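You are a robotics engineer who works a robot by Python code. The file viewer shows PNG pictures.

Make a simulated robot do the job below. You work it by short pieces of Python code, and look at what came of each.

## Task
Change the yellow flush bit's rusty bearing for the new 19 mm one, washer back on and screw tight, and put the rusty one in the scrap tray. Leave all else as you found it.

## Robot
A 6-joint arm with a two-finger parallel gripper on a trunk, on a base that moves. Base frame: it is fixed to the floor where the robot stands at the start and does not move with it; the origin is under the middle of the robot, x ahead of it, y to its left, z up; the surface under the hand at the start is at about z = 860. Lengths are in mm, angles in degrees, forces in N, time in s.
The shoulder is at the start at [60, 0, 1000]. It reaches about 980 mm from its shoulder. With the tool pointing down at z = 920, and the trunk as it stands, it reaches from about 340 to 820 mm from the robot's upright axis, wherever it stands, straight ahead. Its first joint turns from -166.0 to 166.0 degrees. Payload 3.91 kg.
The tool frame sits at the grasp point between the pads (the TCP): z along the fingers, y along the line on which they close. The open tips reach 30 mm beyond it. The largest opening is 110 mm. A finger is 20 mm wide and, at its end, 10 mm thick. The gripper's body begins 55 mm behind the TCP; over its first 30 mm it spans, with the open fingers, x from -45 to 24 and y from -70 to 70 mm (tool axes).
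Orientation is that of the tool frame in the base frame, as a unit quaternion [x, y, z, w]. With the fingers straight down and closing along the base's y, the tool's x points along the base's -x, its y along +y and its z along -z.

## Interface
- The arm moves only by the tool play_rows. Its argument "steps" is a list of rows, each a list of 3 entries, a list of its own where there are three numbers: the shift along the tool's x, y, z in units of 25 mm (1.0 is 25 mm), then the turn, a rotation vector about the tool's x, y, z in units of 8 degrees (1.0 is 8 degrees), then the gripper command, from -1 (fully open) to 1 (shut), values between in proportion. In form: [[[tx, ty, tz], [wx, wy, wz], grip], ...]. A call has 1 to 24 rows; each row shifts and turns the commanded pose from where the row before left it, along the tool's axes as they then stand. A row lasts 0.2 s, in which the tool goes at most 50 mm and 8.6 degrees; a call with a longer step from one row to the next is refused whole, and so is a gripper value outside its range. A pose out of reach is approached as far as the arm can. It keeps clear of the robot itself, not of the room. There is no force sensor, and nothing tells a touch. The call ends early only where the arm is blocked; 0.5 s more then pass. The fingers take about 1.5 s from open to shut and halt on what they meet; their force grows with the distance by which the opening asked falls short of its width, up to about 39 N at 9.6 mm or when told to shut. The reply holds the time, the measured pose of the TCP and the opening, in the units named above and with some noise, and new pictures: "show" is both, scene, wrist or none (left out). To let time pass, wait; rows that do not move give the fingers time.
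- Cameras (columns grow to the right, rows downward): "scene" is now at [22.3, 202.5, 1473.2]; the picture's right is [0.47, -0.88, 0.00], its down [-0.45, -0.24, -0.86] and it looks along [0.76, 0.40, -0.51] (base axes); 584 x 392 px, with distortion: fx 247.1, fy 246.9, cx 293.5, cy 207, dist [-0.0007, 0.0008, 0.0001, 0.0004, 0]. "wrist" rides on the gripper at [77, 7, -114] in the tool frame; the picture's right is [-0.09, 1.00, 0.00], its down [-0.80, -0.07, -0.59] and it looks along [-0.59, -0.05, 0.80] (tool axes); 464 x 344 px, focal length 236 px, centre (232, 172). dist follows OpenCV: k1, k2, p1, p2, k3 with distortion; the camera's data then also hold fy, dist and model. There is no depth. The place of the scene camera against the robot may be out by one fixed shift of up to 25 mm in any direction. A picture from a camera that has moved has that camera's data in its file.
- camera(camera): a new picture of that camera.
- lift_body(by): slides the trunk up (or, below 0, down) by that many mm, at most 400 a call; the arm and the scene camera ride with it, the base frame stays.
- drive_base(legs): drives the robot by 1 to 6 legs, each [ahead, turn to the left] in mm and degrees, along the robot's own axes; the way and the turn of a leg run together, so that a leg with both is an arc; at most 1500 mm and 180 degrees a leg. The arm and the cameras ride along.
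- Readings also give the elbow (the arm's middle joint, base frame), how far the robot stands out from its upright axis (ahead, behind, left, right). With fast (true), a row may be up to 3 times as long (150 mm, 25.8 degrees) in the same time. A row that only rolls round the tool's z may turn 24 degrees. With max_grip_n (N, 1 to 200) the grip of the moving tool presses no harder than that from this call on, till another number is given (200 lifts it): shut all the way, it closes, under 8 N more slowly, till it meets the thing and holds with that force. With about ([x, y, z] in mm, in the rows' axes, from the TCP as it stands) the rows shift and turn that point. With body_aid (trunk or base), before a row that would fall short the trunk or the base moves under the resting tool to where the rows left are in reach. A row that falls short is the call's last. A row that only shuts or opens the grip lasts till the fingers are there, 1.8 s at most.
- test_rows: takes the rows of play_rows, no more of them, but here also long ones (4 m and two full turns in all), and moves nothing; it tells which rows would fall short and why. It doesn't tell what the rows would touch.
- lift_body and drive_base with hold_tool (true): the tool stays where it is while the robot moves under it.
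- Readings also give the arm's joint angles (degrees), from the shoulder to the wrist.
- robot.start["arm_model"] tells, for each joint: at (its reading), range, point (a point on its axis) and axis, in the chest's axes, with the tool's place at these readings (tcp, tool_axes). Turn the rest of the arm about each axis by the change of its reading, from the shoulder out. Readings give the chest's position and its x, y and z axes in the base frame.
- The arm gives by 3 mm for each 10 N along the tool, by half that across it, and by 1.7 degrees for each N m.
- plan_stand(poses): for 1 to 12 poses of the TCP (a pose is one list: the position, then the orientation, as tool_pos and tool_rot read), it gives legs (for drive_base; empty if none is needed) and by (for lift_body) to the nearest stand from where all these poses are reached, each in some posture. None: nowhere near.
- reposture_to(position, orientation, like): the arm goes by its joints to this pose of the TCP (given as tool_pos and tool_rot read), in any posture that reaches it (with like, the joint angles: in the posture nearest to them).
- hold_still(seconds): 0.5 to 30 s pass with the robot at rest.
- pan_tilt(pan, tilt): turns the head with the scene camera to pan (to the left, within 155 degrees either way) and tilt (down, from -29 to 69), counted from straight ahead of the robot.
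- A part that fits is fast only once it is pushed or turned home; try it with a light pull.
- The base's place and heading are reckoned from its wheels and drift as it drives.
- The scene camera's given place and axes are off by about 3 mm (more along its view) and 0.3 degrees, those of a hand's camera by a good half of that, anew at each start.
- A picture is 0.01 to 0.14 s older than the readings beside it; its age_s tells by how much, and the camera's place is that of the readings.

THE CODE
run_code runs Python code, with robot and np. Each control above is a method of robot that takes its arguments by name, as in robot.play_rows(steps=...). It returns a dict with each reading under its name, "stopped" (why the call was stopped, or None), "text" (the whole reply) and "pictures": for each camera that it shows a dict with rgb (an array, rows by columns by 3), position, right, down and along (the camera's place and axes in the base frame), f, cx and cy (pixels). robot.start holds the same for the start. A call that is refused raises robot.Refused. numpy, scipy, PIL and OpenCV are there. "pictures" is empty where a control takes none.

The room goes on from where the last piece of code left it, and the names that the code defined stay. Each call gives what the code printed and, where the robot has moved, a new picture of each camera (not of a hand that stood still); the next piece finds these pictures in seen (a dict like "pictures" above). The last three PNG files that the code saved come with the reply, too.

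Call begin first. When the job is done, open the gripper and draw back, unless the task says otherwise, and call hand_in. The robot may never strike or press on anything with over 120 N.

Request:
begin()

```text
The code runs in /workdir/runs/start0.
t: 0.0
tool_pos: [376.8, 204.6, 1176.9]
tool_rot: [0.0, 1.0, 0.001, 0.0]
finger_gap: 110.0
joint angles: [-32.9, -4.5, 0.0, 103.4, 0.0, 81.1, 32.9]
elbow: [67.6, 5.4, 1401.3]
trunk travel left (down, up): [-425.0, 185.0]
robot x, y, heading: [-0.8, -3.7, -0.1]
stands out: [431.0, 260.0, 277.0, 263.0]
chest position: [0.2, 0.4, 1000.2]
chest axes: [[1.0, 0.0, 0.0], [0.0, 1.0, 0.0], [0.0, 0.0, 1.0]]
head pan, tilt: [28.0, 30.4]
at 0 s; pictures: scene, wrist
```

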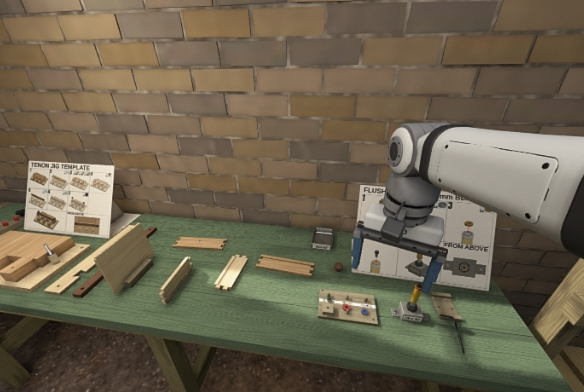

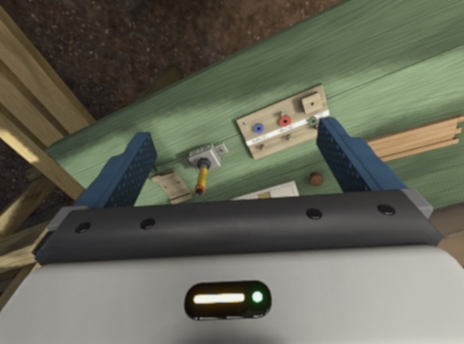

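```python
import pprint
s=robot.start
for k,v in s.items():
    if k=='pictures':
        for c,p in v.items():
            print(c,{a:(b if a!='rgb' else b.shape) for a,b in p.items()})
    else: print(k,v)
from PIL import Image
import cv2
def save(img,name,scale=3,box=None):
    if box: img=img[box[1]:box[3],box[0]:box[2]]
    Image.fromarray(cv2.resize(img,None,fx=scale,fy=scale,interpolation=cv2.INTER_CUBIC)).save(name)
save(s['pictures']['scene']['rgb'],'a.png',5,(290,160,520,370))
save(s['pictures']['wrist']['rgb'],'b.png',5,(120,60,360,220))
```

```text
stopped None
text t: 0.0
tool_pos: [376.8, 204.6, 1176.9]
tool_rot: [0.0, 1.0, 0.001, 0.0]
finger_gap: 110.0
joint angles: [-32.9, -4.5, 0.0, 103.4, 0.0, 81.1, 32.9]
elbow: [67.6, 5.4, 1401.3]
trunk travel left (down, up): [-425.0, 185.0]
robot x, y, heading: [-0.8, -3.7, -0.1]
stands out: [431.0, 260.0, 277.0, 263.0]
chest position: [0.2, 0.4, 1000.2]
chest axes: [[1.0, 0.0, 0.0], [0.0, 1.0, 0.0], [0.0, 0.0, 1.0]]
head pan, tilt: [28.0, 30.4]
t 0.0
tool_pos [376.8, 204.6, 1176.9]
tool_rot [0.0, 1.0, 0.001, 0.0]
finger_gap 110.0
joint angles [-32.9, -4.5, 0.0, 103.4, 0.0, 81.1, 32.9]
elbow [67.6, 5.4, 1401.3]
trunk travel left (down, up) [-425.0, 185.0]
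robot x, y, heading [-0.8, -3.7, -0.1]
stands out [431.0, 260.0, 277.0, 263.0]
chest position [0.2, 0.4, 1000.2]
chest axes [[1.0, 0.0, 0.0], [0.0, 1.0, 0.0], [0.0, 0.0, 1.0]]
head pan, tilt [28.0, 30.4]
scene {'position': array([  22.3,  202.5, 1473.2]), 'right': array([ 0.4692, -0.8831,  0.    ]), 'down': array([-0.4472, -0.2376, -0.8623]), 'along': array([ 0.7615,  0.4046, -0.5064]), 'f': 247.1, 'cx': 293.5, 'cy': 207.0, 'fy': 246.9, 'dist': array([-0.0007,  0.0008,  0.0001,  0.0004,  0.    ]), 'model': 'radial', 'age_s': 0.083, 'rgb': (392, 584, 3)}
wrist {'position': array([ 301. ,  212.2, 1289.2]), 'right': array([8.830e-02, 9.961e-01, 2.000e-04]), 'down': array([ 0.802 , -0.0712,  0.5931]), 'along': array([ 0.5908, -0.0523, -0.8051]), 'f': 235.9, 'cx': 232.0, 'cy': 172.0, 'age_s': 0.091, 'rgb': (344, 464, 3)}
arm_model {'at': [-32.88, -4.5, 0.0, 103.42, 0.0, 81.07, 32.88], 'range': [[-164.0, 164.0], [-84.0, 118.0], [0.0, 0.0], [2.0, 147.0], [-164.0, 164.0], [-115.0, 115.0], [-172.0, 172.0]], 'point': [[60.0, 0.0, -159.8], [60.0, 0.0, 0.2], [52.1, -5.2, 119.8], [65.3, 3.4, 401.9], [168.4, 70.1, 420.9], [377.1, 205.0, 381.8], [377.2, 205.0, 311.8]], 'axis': [[0.0, 0.0, -1.0], [-0.5429, 0.8398, 0.0], [0.0, 0.0, 0.0], [-0.5429, 0.8398, 0.0], [0.8296, 0.5364, -0.1552], [-0.5429, 0.8398, 0.0], [0.0001, 0.0, -1.0]], 'slides': [False, False, False, False, False, False, False], 'tcp': [377.2, 205.0, 176.8], 'tool_axes': [[-1.0, 0.0, -0.0001], [0.0, 1.0, 0.0], [0.0001, 0.0, -1.0]]}
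at 0 s; pictures: a.png, b.png
```

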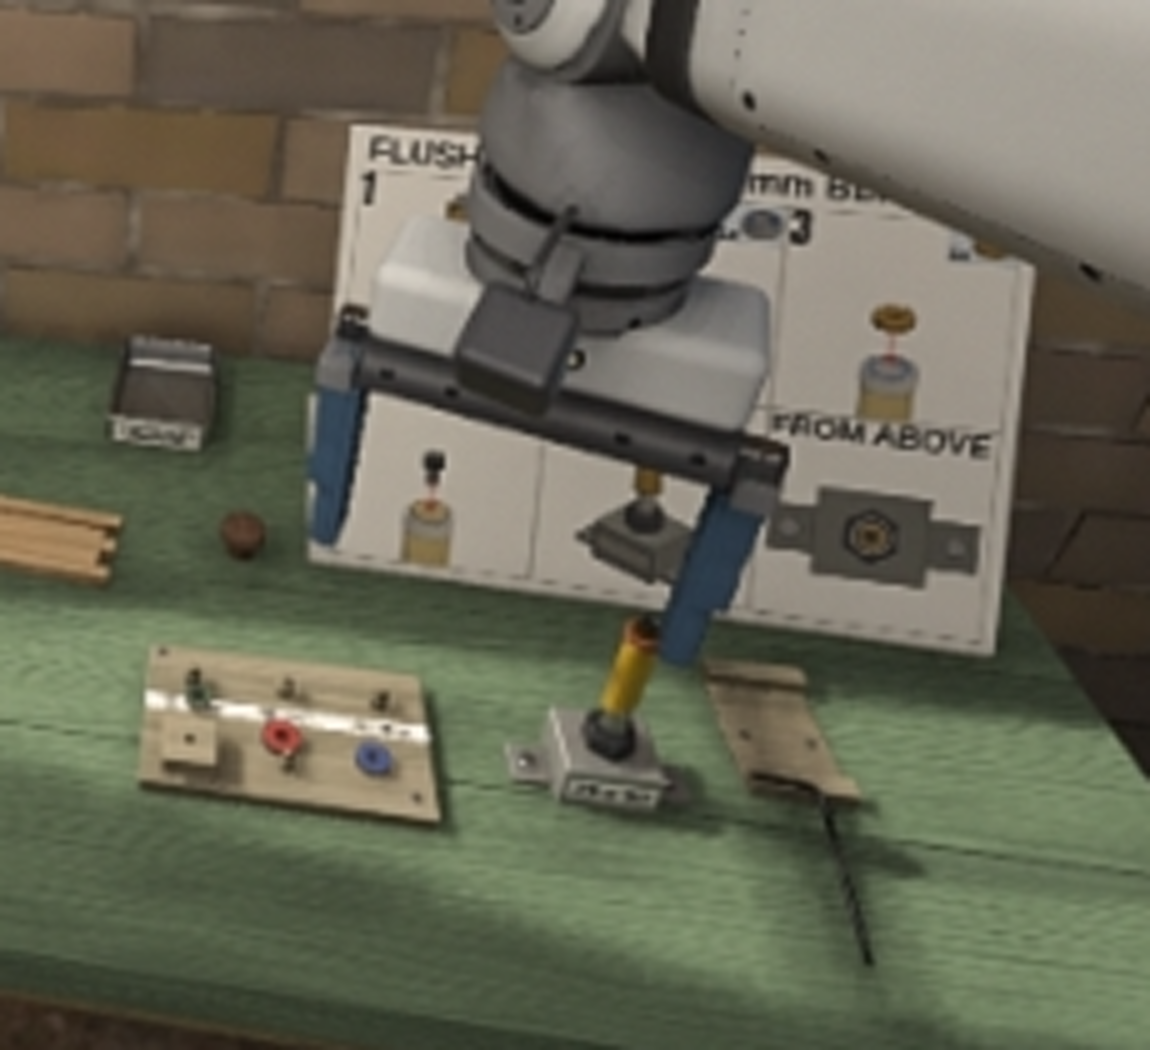

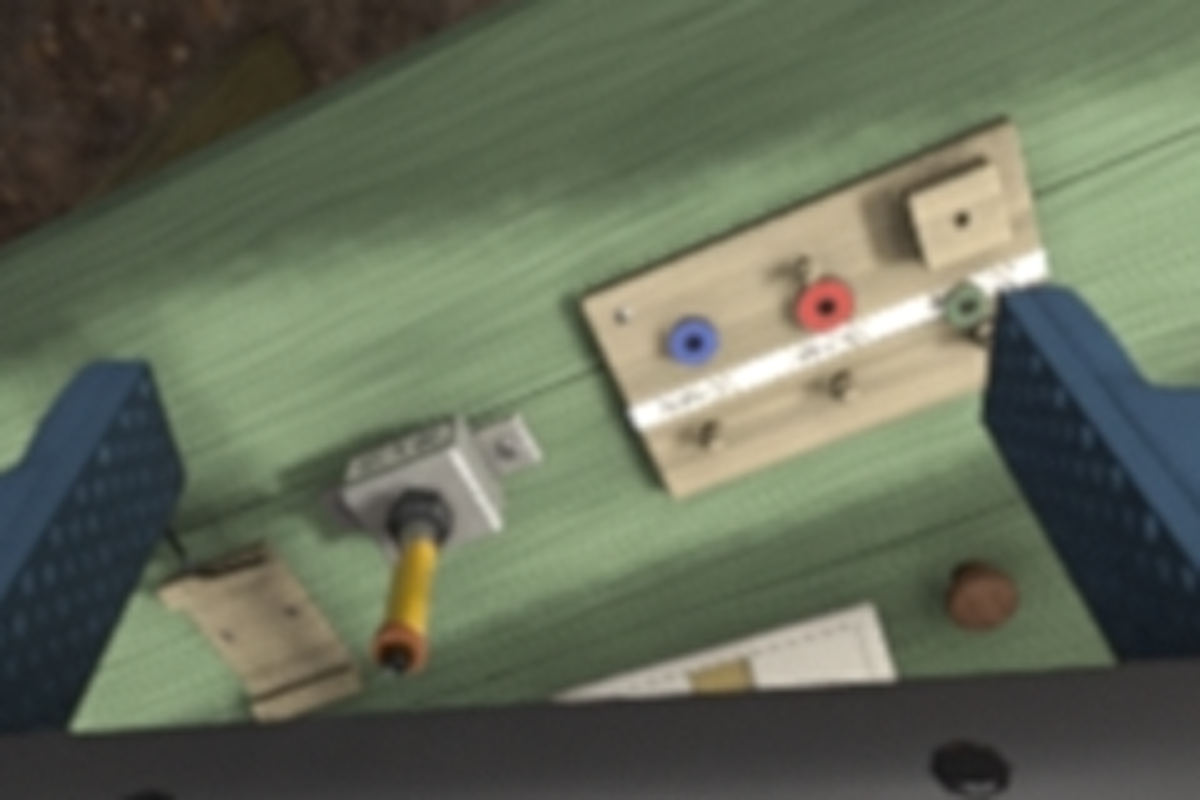

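```python
from scipy.spatial.transform import Rotation as Rot
np.set_printoptions(precision=2,suppress=True)
def ray(p,u,v):
    d=p['along']+p['right']*(u-p['cx'])/p['f']+p['down']*(v-p['cy'])/p.get('fy',p['f'])
    return np.array(p['position'],float),d/np.linalg.norm(d)
def onz(p,u,v,z):
    o,d=ray(p,u,v); return o+d*(z-o[2])/d[2]
def proj(p,X):
    d=np.array(X,float)-p['position']; z=d@p['along']
    return np.stack([p['cx']+p['f']*(d@p['right'])/z,p['cy']+p.get('fy',p['f'])*(d@p['down'])/z],-1)
def tri(obs):
    A=np.zeros((3,3));b=np.zeros(3)
    for p,u,v in obs:
        o,d=ray(p,u,v);M=np.eye(3)-np.outer(d,d);A+=M;b+=M@o
    X=np.linalg.solve(A,b)
    return X,[np.round(proj(p,X)-[u,v],1).tolist() for p,u,v in obs]
S=s['pictures']['scene'];W=s['pictures']['wrist']
def a(x,y):return (S,290+x/5-.4,160+y/5-.4)
def b(x,y):return (W,120+x/5-.4,60+y/5-.4)
for n,p,q in [('bit top',(648,622),(396,660)),('blue',(373,757),(692,341)),('red',(282,736),(825,304)),('green',(200,692),(966,303)),('block',(189,738),(962,217)),('knob',(242,530),(982,598)),('board c',(440,822),(583,300)),('board c2',(140,782),(1008,120)),('bolt',(526,762),(508,447)),('keyhole',(745,736),(292,610))]:
    print(n,*tri([a(*p),b(*q)]))
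print(onz(*a(165,400),865), onz(*a(870,965),880), onz(*a(310,560),860),onz(*a(995,655),860))
for uv in [(0,310),(250,343),(560,388)]: print(onz(S,*uv,860))
```

```text
bit top [563.83 129.65 983.41] [[-1.0, 0.3], [-1.1, 0.9]]
blue [496.55 240.12 890.66] [[-1.0, -0.5], [-1.6, -0.0]]
red [483.56 287.3  895.07] [[-0.9, -0.8], [-1.7, -0.3]]
green [482.79 334.77 904.57] [[-0.7, -0.8], [-1.5, -0.5]]
block [451.57 329.54 904.76] [[-0.8, -0.9], [-1.8, -0.5]]
knob [609.83 354.24 910.86] [[-0.4, -0.7], [-1.0, -0.7]]
board c [482.34 200.47 879.44] [[-1.4, -0.5], [-1.9, 0.2]]
board c2 [426.52 346.46 887.39] [[-0.8, -0.9], [-1.8, -0.5]]
bolt [548.23 165.12 870.9 ] [[-1.2, -0.2], [-1.4, 0.4]]
keyhole [635.78  53.63 858.35] [[-0.9, 0.3], [-0.8, 0.7]]
[765.28 466.5  865.  ] [502.03   1.77 880.  ] [654.6  315.41 860.  ] [775.41 -84.07 860.  ]
[  34.78 1161.39  860.  ]
[292.58 470.67 860.  ]
[ 528.41 -186.36  860.  ]
at 0 s; pictures: none, as the robot has not moved
```

```python
import time
G={'grip':-1.0,'last':s}
def pose(r=None):
    r=r or G['last']; return np.array(r['tool_pos'],float),Rot.from_quat(r['tool_rot'])
def Rdown(yaw=0,pitch=0,roll=0):
    # yaw about base z; pitch>0: fingers tilt forward (away from robot)
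    return Rot.from_euler('z',yaw,degrees=True)*Rot.from_euler('x',roll,degrees=True)*Rot.from_euler('y',-pitch,degrees=True)*Rot.from_quat([0,1,0,0])
def gap2g(mm): return float(np.clip(1-2*mm/110,-1,1))
def rows_between(p0,R0,p1,R1,grip,step=30,astep=8,n=None):
    dv=(R0.inv()*R1).as_rotvec(); ang=np.degrees(np.linalg.norm(dv))
    if n is None: n=max(1,int(np.ceil(max(np.linalg.norm(p1-p0)/step,ang/astep))))
    rows=[];R=R0
    for i in range(n):
        rows.append([(R.inv().apply((p1-p0)/n)/25).tolist(),(np.degrees(dv)/n/8).tolist(),grip])
        R=R*Rot.from_rotvec(dv/n)
    return rows
def play(rows,**kw):
    for i in range(0,len(rows),24):
        r=robot.play_rows(steps=rows[i:i+24],**kw); G['last']=r
        if r['stopped']: print('STOPPED',r['stopped']); break
    return r
def rep(r=None):
    r=r or G['last']; p,R=pose(r)
    print('t',r['t'],'pos',p,'rot',r['tool_rot'],'gap',r['finger_gap'],'J',r['joint angles'])
def move(p1=None,R1=None,grip=None,step=30,astep=8,**kw):
    p0,R0=pose()
    if grip is not None: G['grip']=grip
    p1=p0 if p1 is None else np.array(p1,float); R1=R0 if R1 is None else R1
    r=play(rows_between(p0,R0,p1,R1,G['grip'],step,astep),**kw)
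    p,R=pose(); print('err',p-p1,np.degrees((R*R1.inv()).as_rotvec()),'gap',r['finger_gap'],'t',r['t'])
    return r
def cam(c='wrist'):
    r=robot.camera(camera=c); return r['pictures'][c]
r=move([470,130,1130],Rdown(20,35))
rep()
r=robot.camera(camera='wrist'); print(r['text']); print(r.keys())
save(r['pictures']['wrist']['rgb'],'a.png',3)
```

```text
err [ 0.4 -2.2  0.2] [-0.18 -0.25  0.21] gap 110.0 t 1.8
t 1.8 pos [ 470.4  127.8 1130.2] rot [-0.168, 0.939, 0.051, 0.298] gap 110.0 J [-16.4, -11.9, 0.0, 123.6, 3.6, 33.3, -6.3]
taken
dict_keys(['stopped', 'text', 'taken', 'pictures'])
at 2 s; pictures: scene, wrist, a.png
```

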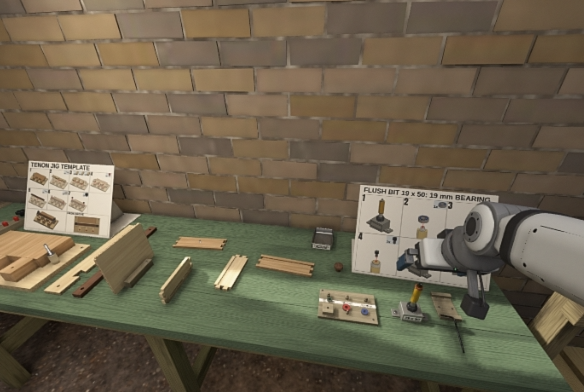

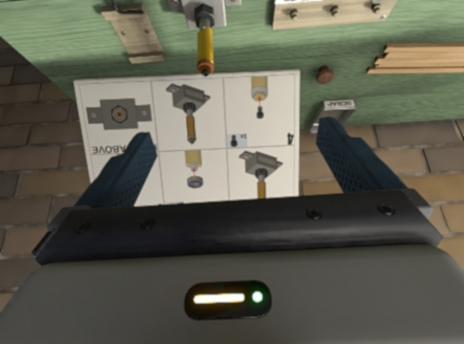

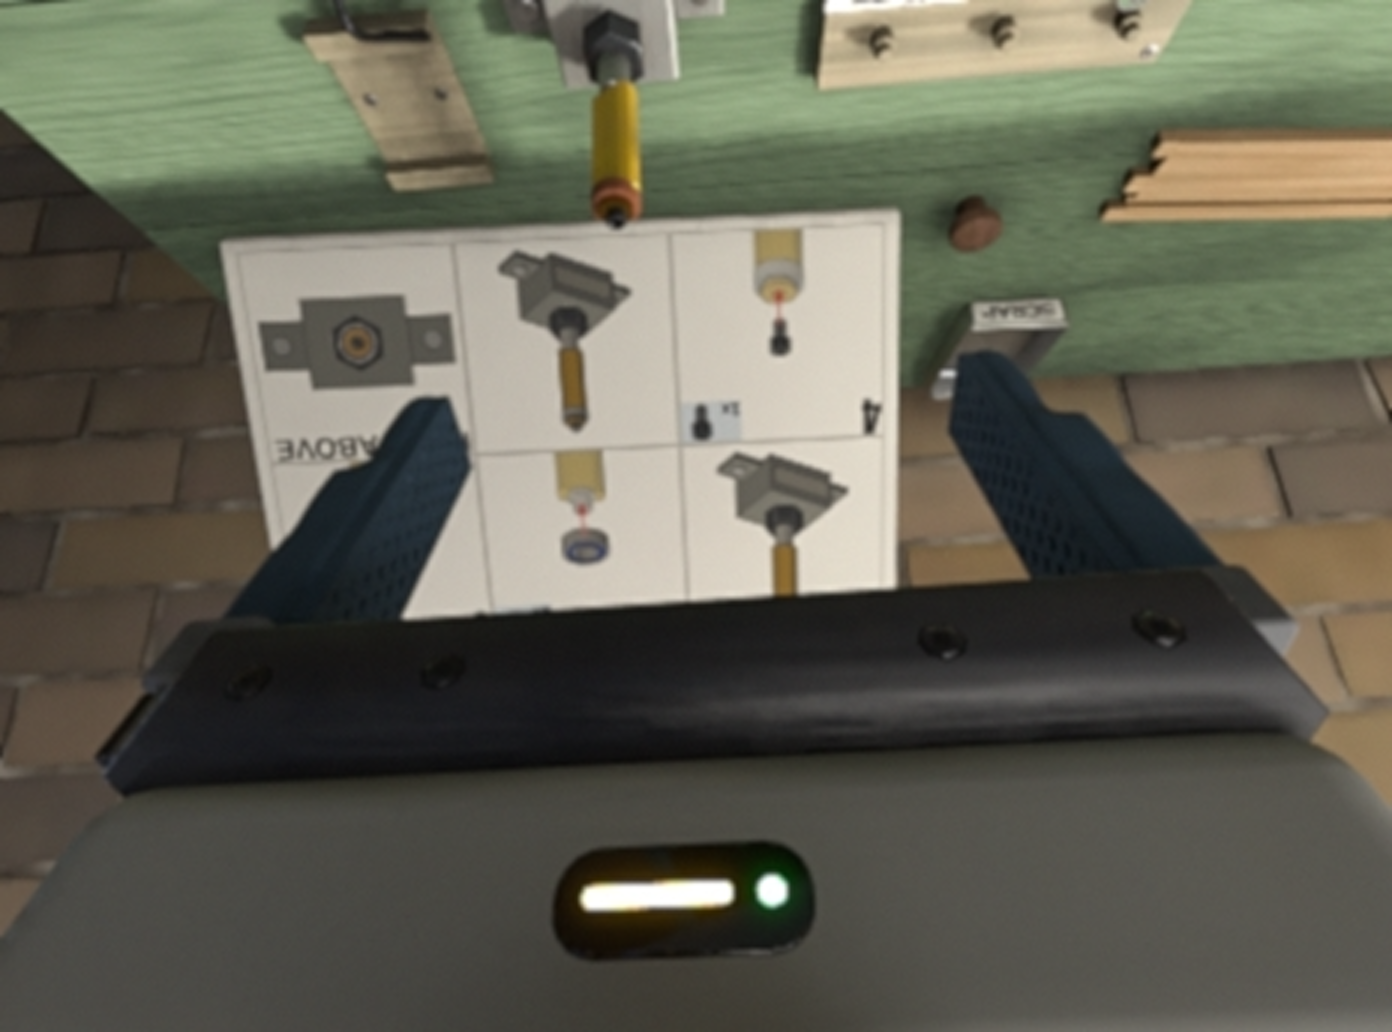

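```python
def saver(img,name,scale=3,box=None):
    if box: img=img[box[1]:box[3],box[0]:box[2]]
    Image.fromarray(cv2.resize(img[::-1,::-1],None,fx=scale,fy=scale,interpolation=cv2.INTER_CUBIC)).save(name)
V=[seen['wrist']]
r=move([530,100,1150],Rdown(20,52))
rep()
p=cam();V.append(p)
saver(p['rgb'],'a.png',4,(60,0,400,210))
```

```text
err [-1.2  0.5 -0.8] [ 0.15  0.25 -0.17] gap 110.0 t 3.1
t 3.1 pos [ 528.8  100.5 1149.2] rot [-0.154, 0.886, 0.077, 0.43] gap 110.0 J [-8.1, -9.6, 0.0, 125.0, 35.0, 16.3, -40.9]
at 3 s; pictures: scene, wrist, a.png
```

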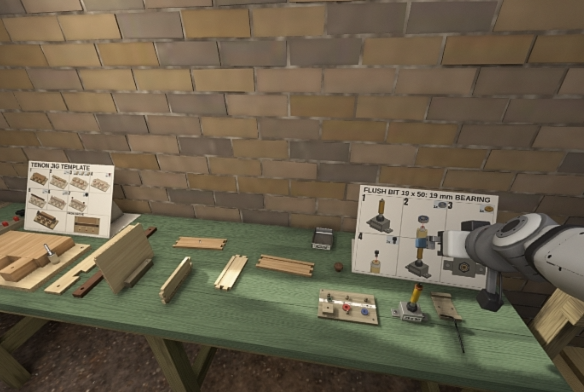

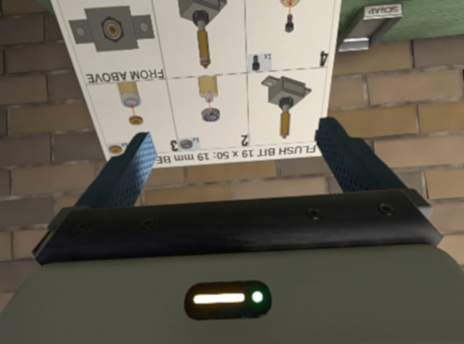

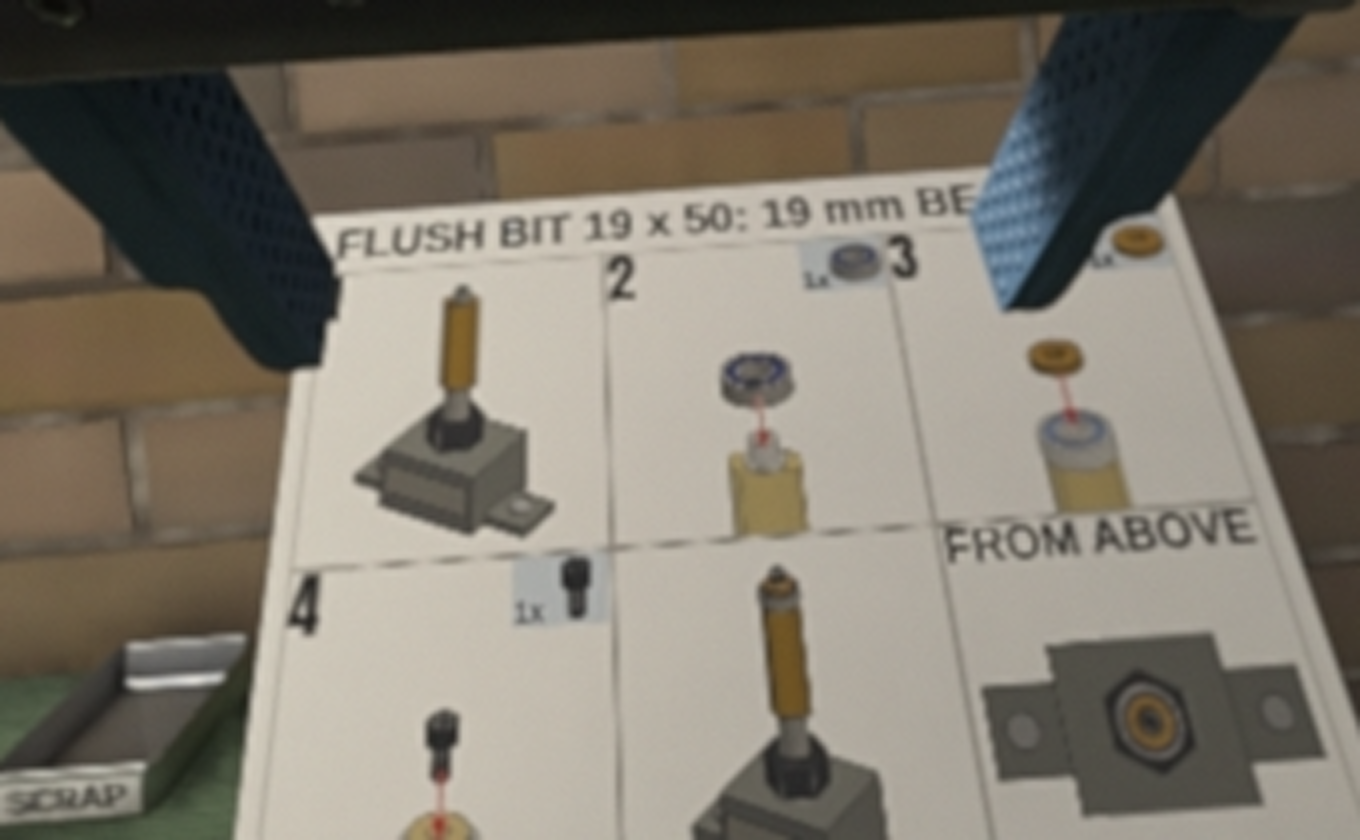

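```python
r=move([470,200,1100],Rdown(20,10))
r=move([500,290,990],Rdown(20,5))
rep()
p=cam();V.append(p)
saver(p['rgb'],'a.png',4,(60,0,400,210))
```

```text
err [-0.8  2.9 -0.7] [-0.13  0.08 -0.25] gap 110.0 t 5.0
err [ 2.6 -2.4 -1.7] [-0.07 -0.02  0.05] gap 110.0 t 6.5
t 6.5 pos [502.6 287.6 988.3] rot [-0.174, 0.984, 0.007, 0.043] gap 110.0 J [-33.7, 21.1, 0.0, 101.5, -1.7, 52.5, 14.5]
at 6 s; pictures: scene, wrist, a.png
```

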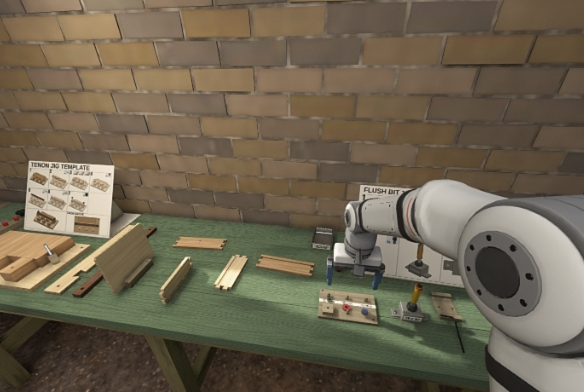

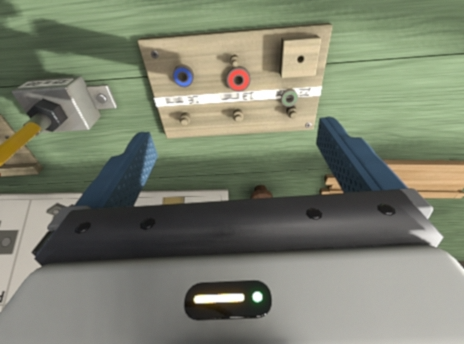

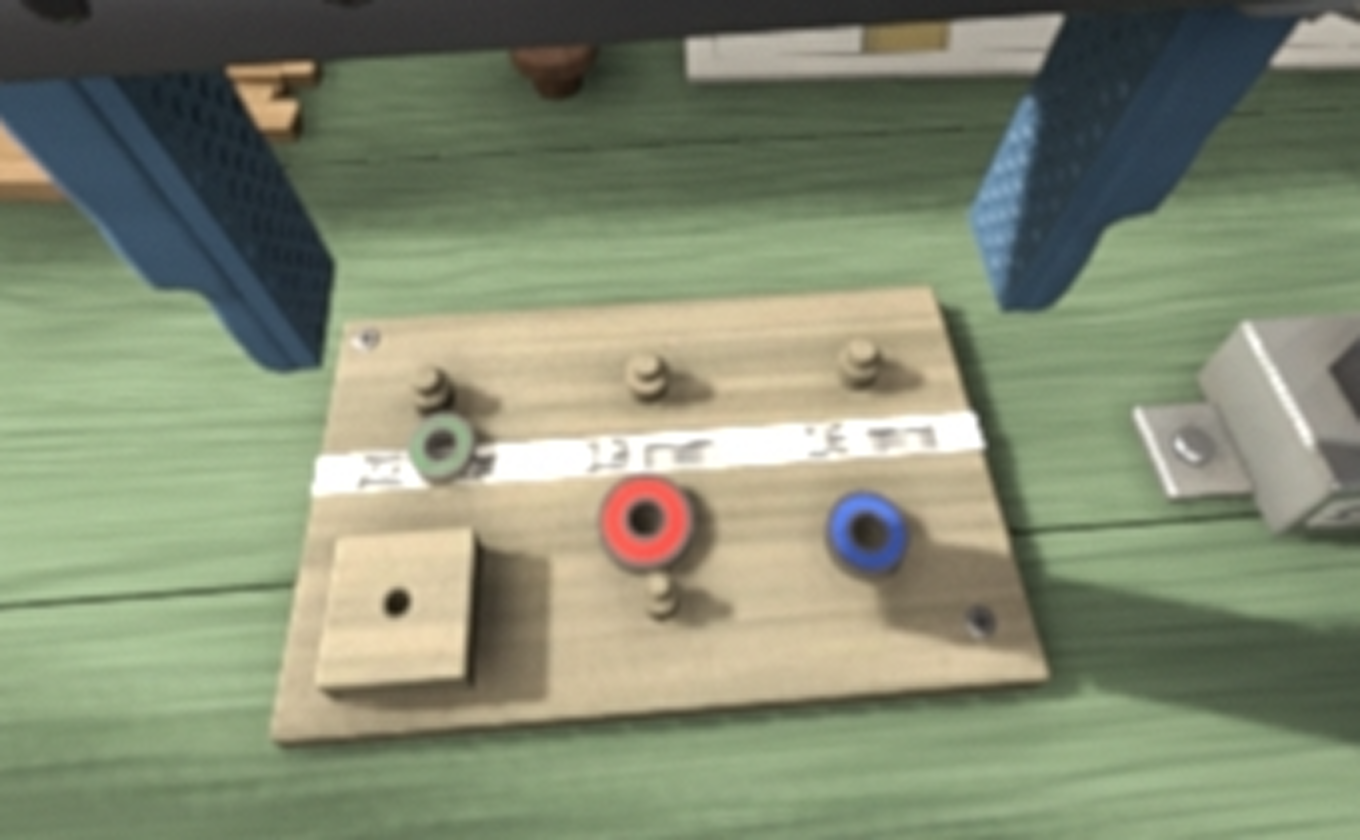

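```python
P=[]
for i in range(6):
    r=robot.hold_still(seconds=0.5); G['last']=r; P.append(r['tool_pos']); c=cam()
    print(r['tool_pos'],r['tool_rot'],r['joint angles'],r['chest position'],c['position'],c['along']*100)
for i in range(4):
    r=play([[[0,0,0],[0,0,0],-1]]); print(r['t'],r['tool_pos'],r['tool_rot'],r['joint angles'],r['chest position'])
print(r['text'])
```

```text
[503.5, 290.4, 988.4] [-0.175, 0.983, 0.007, 0.045] [-33.7, 21.0, 0.0, 101.5, -1.6, 52.5, 14.4] [0.4, 0.4, 1000.2] [ 418.4  266.6 1094.3] [ 63.94  17.82 -74.8 ]
[503.4, 290.3, 988.5] [-0.175, 0.983, 0.007, 0.045] [-33.7, 21.0, 0.0, 101.5, -1.6, 52.5, 14.4] [0.3, 0.4, 1000.2] [ 418.3  266.6 1094.4] [ 63.95  17.84 -74.79]
[503.4, 290.3, 988.5] [-0.175, 0.983, 0.007, 0.045] [-33.7, 21.0, 0.0, 101.5, -1.6, 52.5, 14.4] [0.3, 0.4, 1000.2] [ 418.3  266.6 1094.4] [ 63.95  17.83 -74.79]
[503.4, 290.3, 988.5] [-0.175, 0.983, 0.007, 0.045] [-33.7, 21.0, 0.0, 101.5, -1.6, 52.5, 14.4] [0.3, 0.4, 1000.2] [ 418.3  266.6 1094.4] [ 63.95  17.83 -74.79]
[503.4, 290.3, 988.5] [-0.175, 0.983, 0.007, 0.045] [-33.7, 21.0, 0.0, 101.5, -1.6, 52.5, 14.4] [0.3, 0.4, 1000.2] [ 418.3  266.6 1094.4] [ 63.95  17.83 -74.79]
[503.4, 290.3, 988.5] [-0.175, 0.983, 0.007, 0.045] [-33.7, 21.0, 0.0, 101.5, -1.6, 52.5, 14.4] [0.3, 0.4, 1000.2] [ 418.3  266.6 1094.4] [ 63.95  17.83 -74.79]
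9.8 [503.4, 290.3, 988.5] [-0.175, 0.983, 0.007, 0.045] [-33.7, 21.0, 0.0, 101.5, -1.6, 52.5, 14.4] [0.3, 0.4, 1000.2]
10.1 [503.4, 290.3, 988.5] [-0.175, 0.983, 0.007, 0.045] [-33.7, 21.0, 0.0, 101.5, -1.6, 52.5, 14.4] [0.3, 0.4, 1000.2]
10.4 [503.4, 290.3, 988.5] [-0.175, 0.983, 0.007, 0.045] [-33.7, 21.0, 0.0, 101.5, -1.6, 52.5, 14.4] [0.3, 0.4, 1000.2]
10.7 [503.4, 290.3, 988.5] [-0.175, 0.983, 0.007, 0.045] [-33.7, 21.0, 0.0, 101.5, -1.6, 52.5, 14.4] [0.3, 0.4, 1000.2]
t: 10.7
tool_pos: [503.4, 290.3, 988.5]
tool_rot: [-0.175, 0.983, 0.007, 0.045]
finger_gap: 110.0
joint angles: [-33.7, 21.0, 0.0, 101.5, -1.6, 52.5, 14.4]
elbow: [208.3, 98.0, 1360.2]
joints allow a turn about the tool's z of: [150.0, -180.0]
trunk travel left (down, up): [-425.0, 185.0]
robot x, y, heading: [-0.8, -3.7, -0.1]
stands out: [546.0, 260.0, 359.0, 263.0]
chest position: [0.3, 0.4, 1000.2]
chest axes: [[1.0, 0.0, -0.0001], [0.0, 1.0, -0.0001], [0.0001, 0.0001, 1.0]]
head pan, tilt: [28.0, 30.4]
at 11 s; pictures: scene, wrist
```

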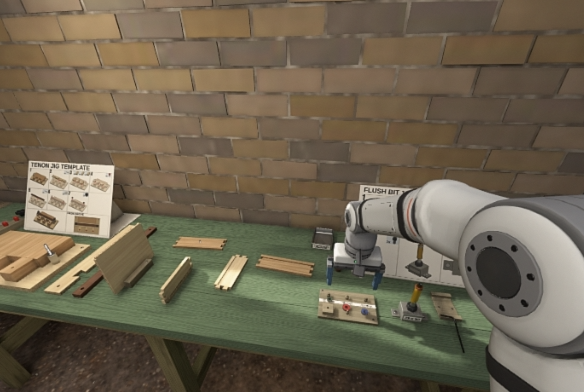

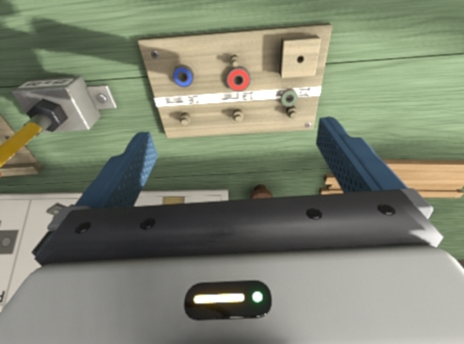

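```python
def settle(t=0.6):
    r=robot.hold_still(seconds=t); G['last']=r; return r
def move(p1=None,R1=None,grip=None,step=30,astep=8,quiet=False,st=0.6,**kw):
    p0,R0=pose()
    if grip is not None: G['grip']=grip
    p1=p0 if p1 is None else np.array(p1,float); R1=R0 if R1 is None else R1
    r=play(rows_between(p0,R0,p1,R1,G['grip'],step,astep),**kw)
    if st: r=settle(st)
    p,R=pose()
    if not quiet: print('at',p,'err',p-p1,np.degrees((R*R1.inv()).as_rotvec()),'gap',r['finger_gap'],'t',r['t'])
    return r
VV={'start':W,'card1':V[1] ,'card0':V[0],'b0':cam()}
def bb(x,y,scale=4,box=(60,0,400,210)): return (box[2]-1-((x+.5)/scale-.5), box[3]-1-((y+.5)/scale-.5))
for n,q,w in [('blue',(868,532),(692,341)),('red',(646,519),(825,304)),('green',(441,446),(966,303)),('block',(397,602),(962,217)),('c',(1048,680),(583,300)),('c2',(273,740),(1008,120)),('bolt',(1192,445),(508,447))]:
    print(n,*tri([(VV['b0'],*bb(*q)),b(*w)]))
```

```text
blue [505.58 244.38 872.9 ] [[-0.0, 0.0], [-0.0, 0.0]]
red [495.88 295.06 870.67] [[0.2, -0.0], [-0.1, 0.1]]
green [499.01 347.88 873.27] [[-0.2, -0.2], [0.1, 0.1]]
block [461.68 339.61 882.  ] [[0.0, 0.1], [-0.1, -0.0]]
c [485.28 203.93 872.01] [[-0.1, 0.2], [0.0, -0.1]]
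c2 [433.1  355.78 870.39] [[-0.5, -0.3], [0.2, 0.1]]
bolt [550.88 167.54 865.72] [[0.1, -0.2], [-0.0, 0.1]]
at 11 s; pictures: none, as the robot has not moved
```

```python
r=move([535,308,975],Rdown(20,33))
r=move([535,308,932],Rdown(20,33))
p=cam();VV['b1']=p
saver(p['rgb'],'a.png',4,(60,0,400,210))
```

```text
at [533.4 306.4 976. ] err [-1.6 -1.6  1. ] [ 0.21  0.36 -0.22] gap 110.0 t 12.6
at [534.4 307.9 933.6] err [-0.6 -0.1  1.6] [-0.25  0.14  0.24] gap 110.0 t 14.0
at 14 s; pictures: scene, wrist, a.png
```

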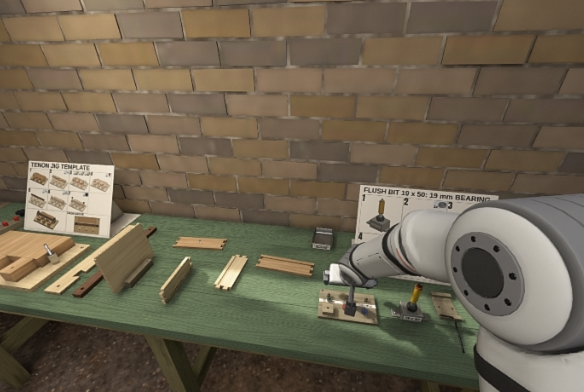

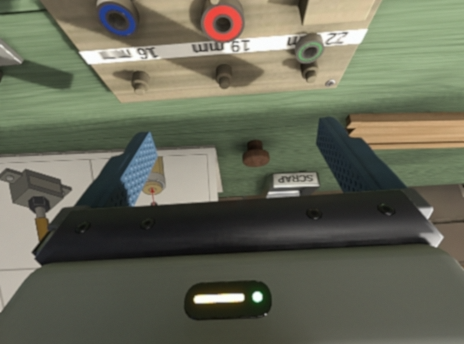

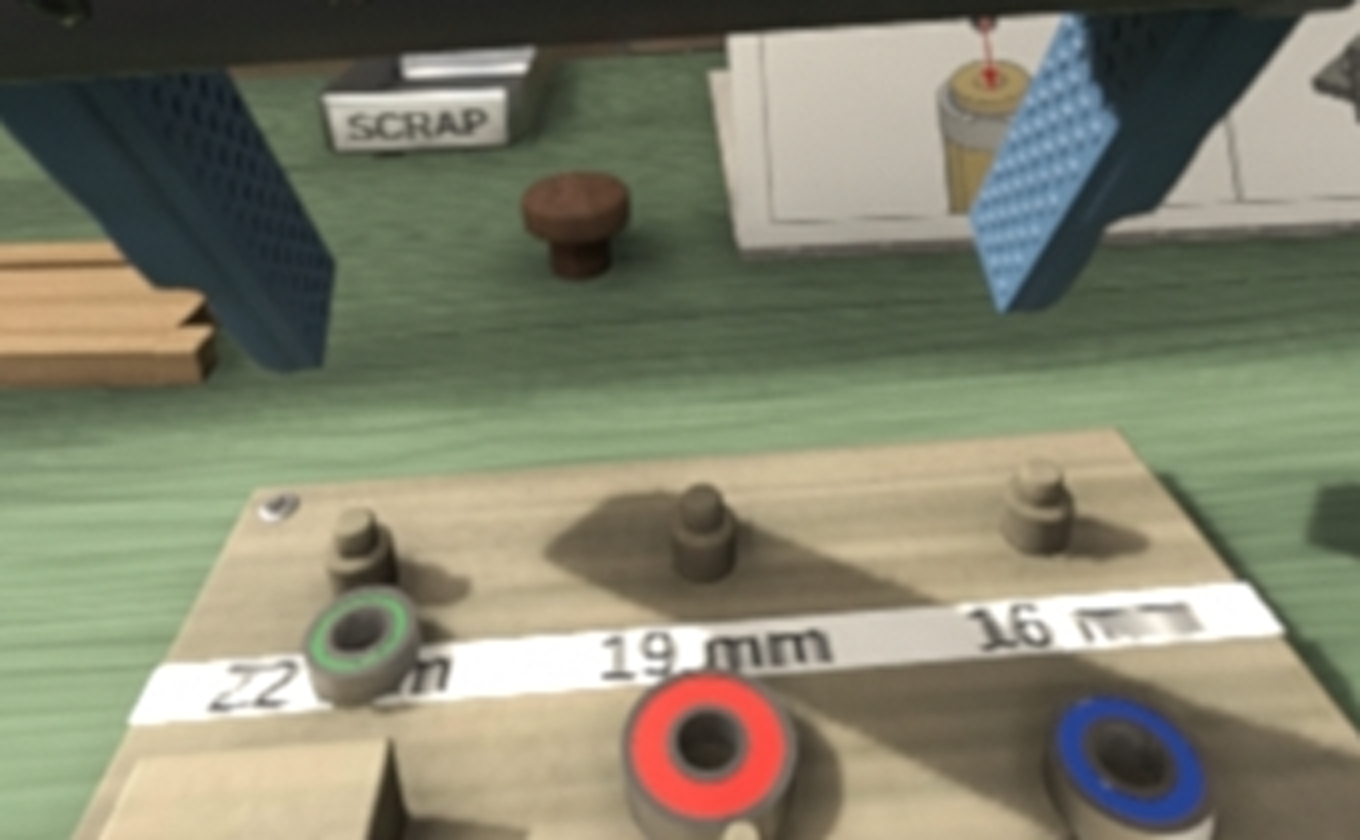

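```python
def ortho(p,c,z,half=20,res=0.1,grid=5,yaw=0,raw=False):
    # top view: picture up = +x (rotated by yaw), picture left = +y
    n=int(2*half/res); ii=(np.arange(n)-n/2+.5)*res
    A,B=np.meshgrid(ii,ii)  # A right, B down
    ca,sa=np.cos(np.radians(yaw)),np.sin(np.radians(yaw))
    X=c[0]+(-B)*ca-(-A)*sa; Y=c[1]+(-B)*sa+(-A)*ca
    uv=proj(p,np.stack([X,Y,np.full_like(X,z)],-1)).astype(np.float32)
    im=cv2.remap(p['rgb'],uv[...,0]-G.get('off',0.5),uv[...,1]-G.get('off',0.5),cv2.INTER_CUBIC)
    if grid and not raw:
        o=im.copy()
        for g in np.arange(-int(half/grid)*grid,half,grid):
            k=int(n/2+g/res); col=(0,255,255) if g==0 else (255,255,255)
            cv2.line(o,(k,0),(k,n),col,1);cv2.line(o,(0,k),(n,k),col,1)
        im=cv2.addWeighted(im,.7,o,.3,0)
    return im
def grid_save(ims,name,cols=3):
    while len(ims)%cols: ims.append(np.zeros_like(ims[0]))
    Image.fromarray(np.vstack([np.hstack(ims[i:i+cols]) for i in range(0,len(ims),cols)])).save(name)
def bb(x,y,scale=4,box=(60,0,400,210)): return (box[2]-(x+.5)/scale, box[3]-(y+.5)/scale)
C={}
for n,q,w in [('blue',(868,532),(1128,760)),('red',(646,519),(709,745)),('green',(441,446),(361,634)),('scr',(366,339),(278,507)),('peg1',(862,351),(1037,474))]:
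    C[n],e=tri([(VV['b0'],*bb(*q)),(VV['b1'],*bb(*w))]);print(n,C[n],e)
grid_save([ortho(VV[k],C[n],C[n][2]) for k in ['b0','b1'] for n in ['green','red','blue']],'a.png')
```

```text
blue [503.25 245.15 879.32] [[-0.4, -0.2], [0.9, 0.4]]
red [494.05 293.84 877.54] [[-0.9, -0.0], [1.6, 0.1]]
green [499.21 347.17 875.61] [[-1.0, 0.4], [1.8, -0.5]]
scr [523.91 381.52 870.32] [[-0.9, 0.3], [1.4, -0.3]]
peg1 [545.14 252.88 885.06] [[-0.3, -0.1], [0.6, 0.2]]
at 14 s; pictures: a.png
```

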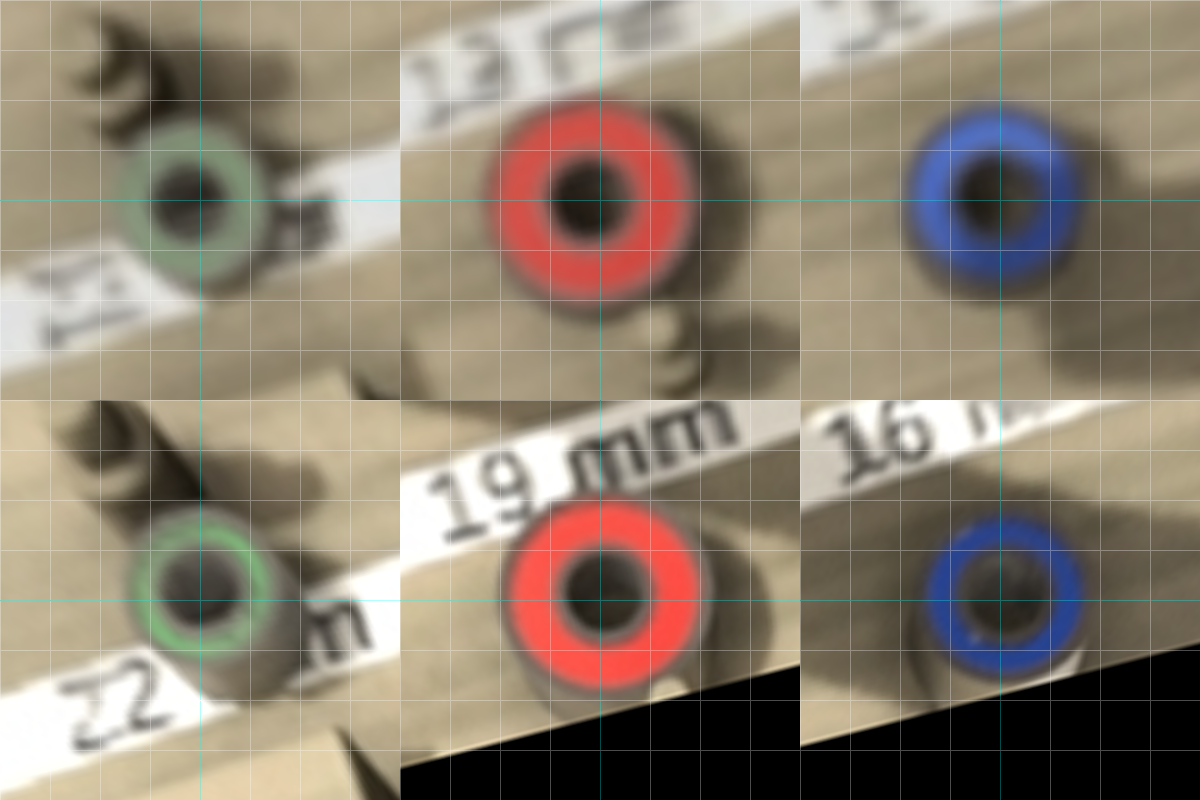

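```python
r=move([500,300,1060],Rdown(20,20))
r=move([570,132,1060],Rdown(20,20))
p=cam();VV['t0']=p
saver(p['rgb'],'a.png',4,(60,0,400,210))
r=move([560,30,1040],Rdown(20,0))
p=cam();VV['k0']=p
saver(p['rgb'],'b.png',4,(60,0,400,210))
```

```text
at [ 500.   300.8 1061.8] err [0.  0.8 1.8] [ 0.18 -0.44  0.02] gap 110.0 t 16.0
at [ 570.5  131.9 1057.3] err [ 0.5 -0.1 -2.7] [ 0.11 -0.09  0.01] gap 110.0 t 18.4
at [ 560.8   29.5 1037.7] err [ 0.8 -0.5 -2.3] [-0.08  0.45 -0.08] gap 110.0 t 20.2
at 20 s; pictures: scene, wrist, a.png, b.png
```

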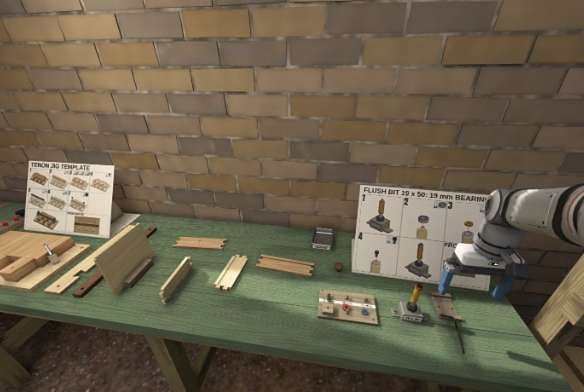

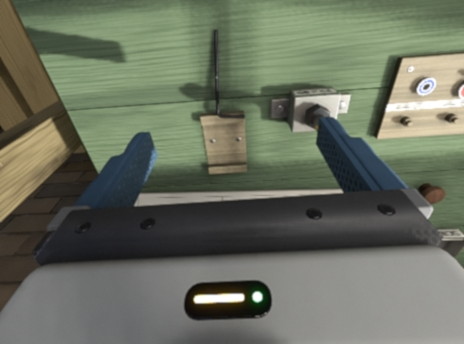

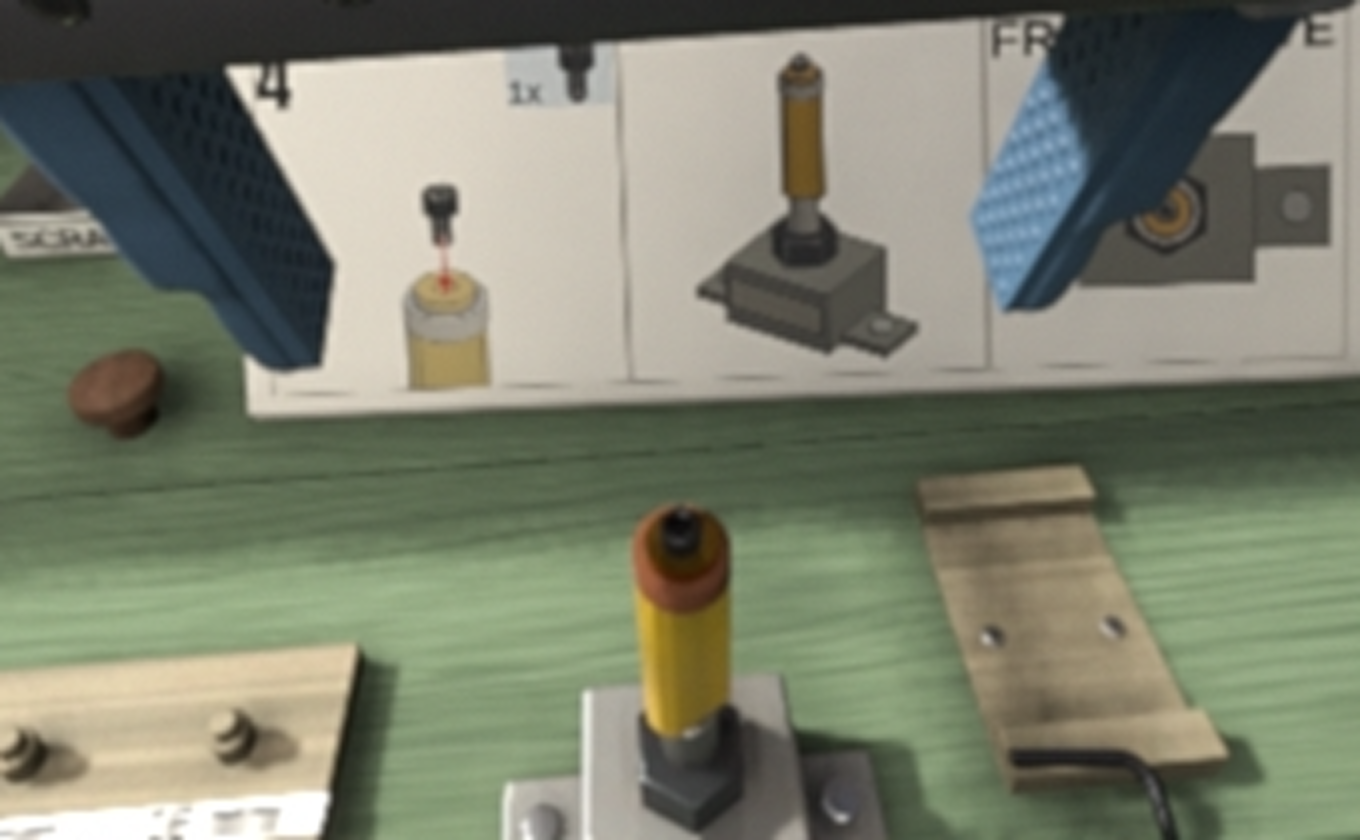

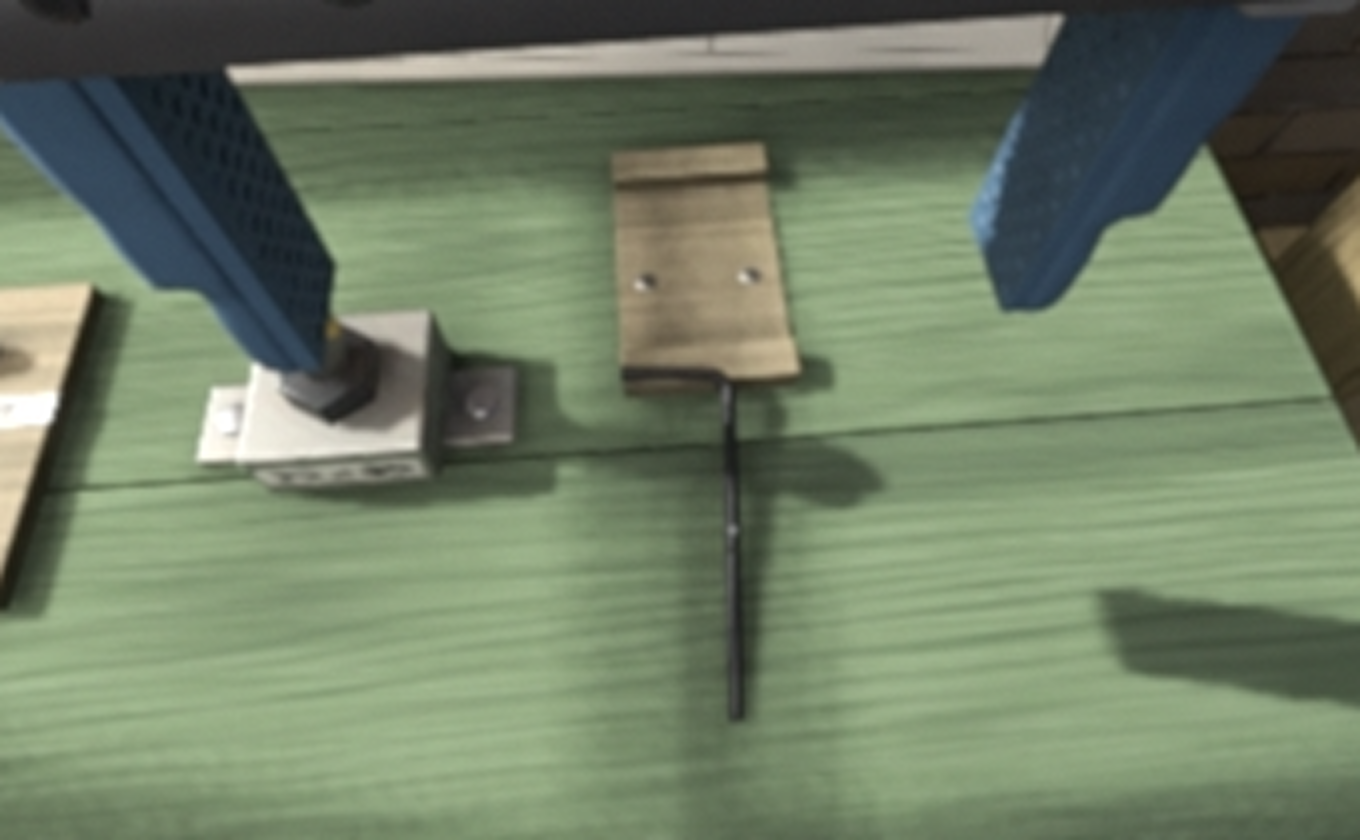

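```python
r=move([575,15,960],Rdown(20,15))
p=cam();VV['k1']=p
saver(p['rgb'],'a.png',4,(60,0,400,210))
r=move([555,15,950],Rdown(80,20))
p=cam();VV['k2']=p
saver(p['rgb'],'b.png',4,(60,0,400,210))
rep()
```

```text
at [573.   14.2 962.3] err [-2.  -0.8  2.3] [-0.27 -0.22 -0.05] gap 110.0 t 21.8
at [556.4  16.7 950.3] err [1.4 1.7 0.3] [ 0.18 -0.15  0.01] gap 110.0 t 24.4
t 24.4 pos [556.4  16.7 950.3] rot [-0.633, 0.754, 0.112, 0.135] gap 110.0 J [6.4, 21.7, 0.0, 109.4, 26.4, 50.7, -103.8]
at 24 s; pictures: scene, wrist, a.png, b.png
```

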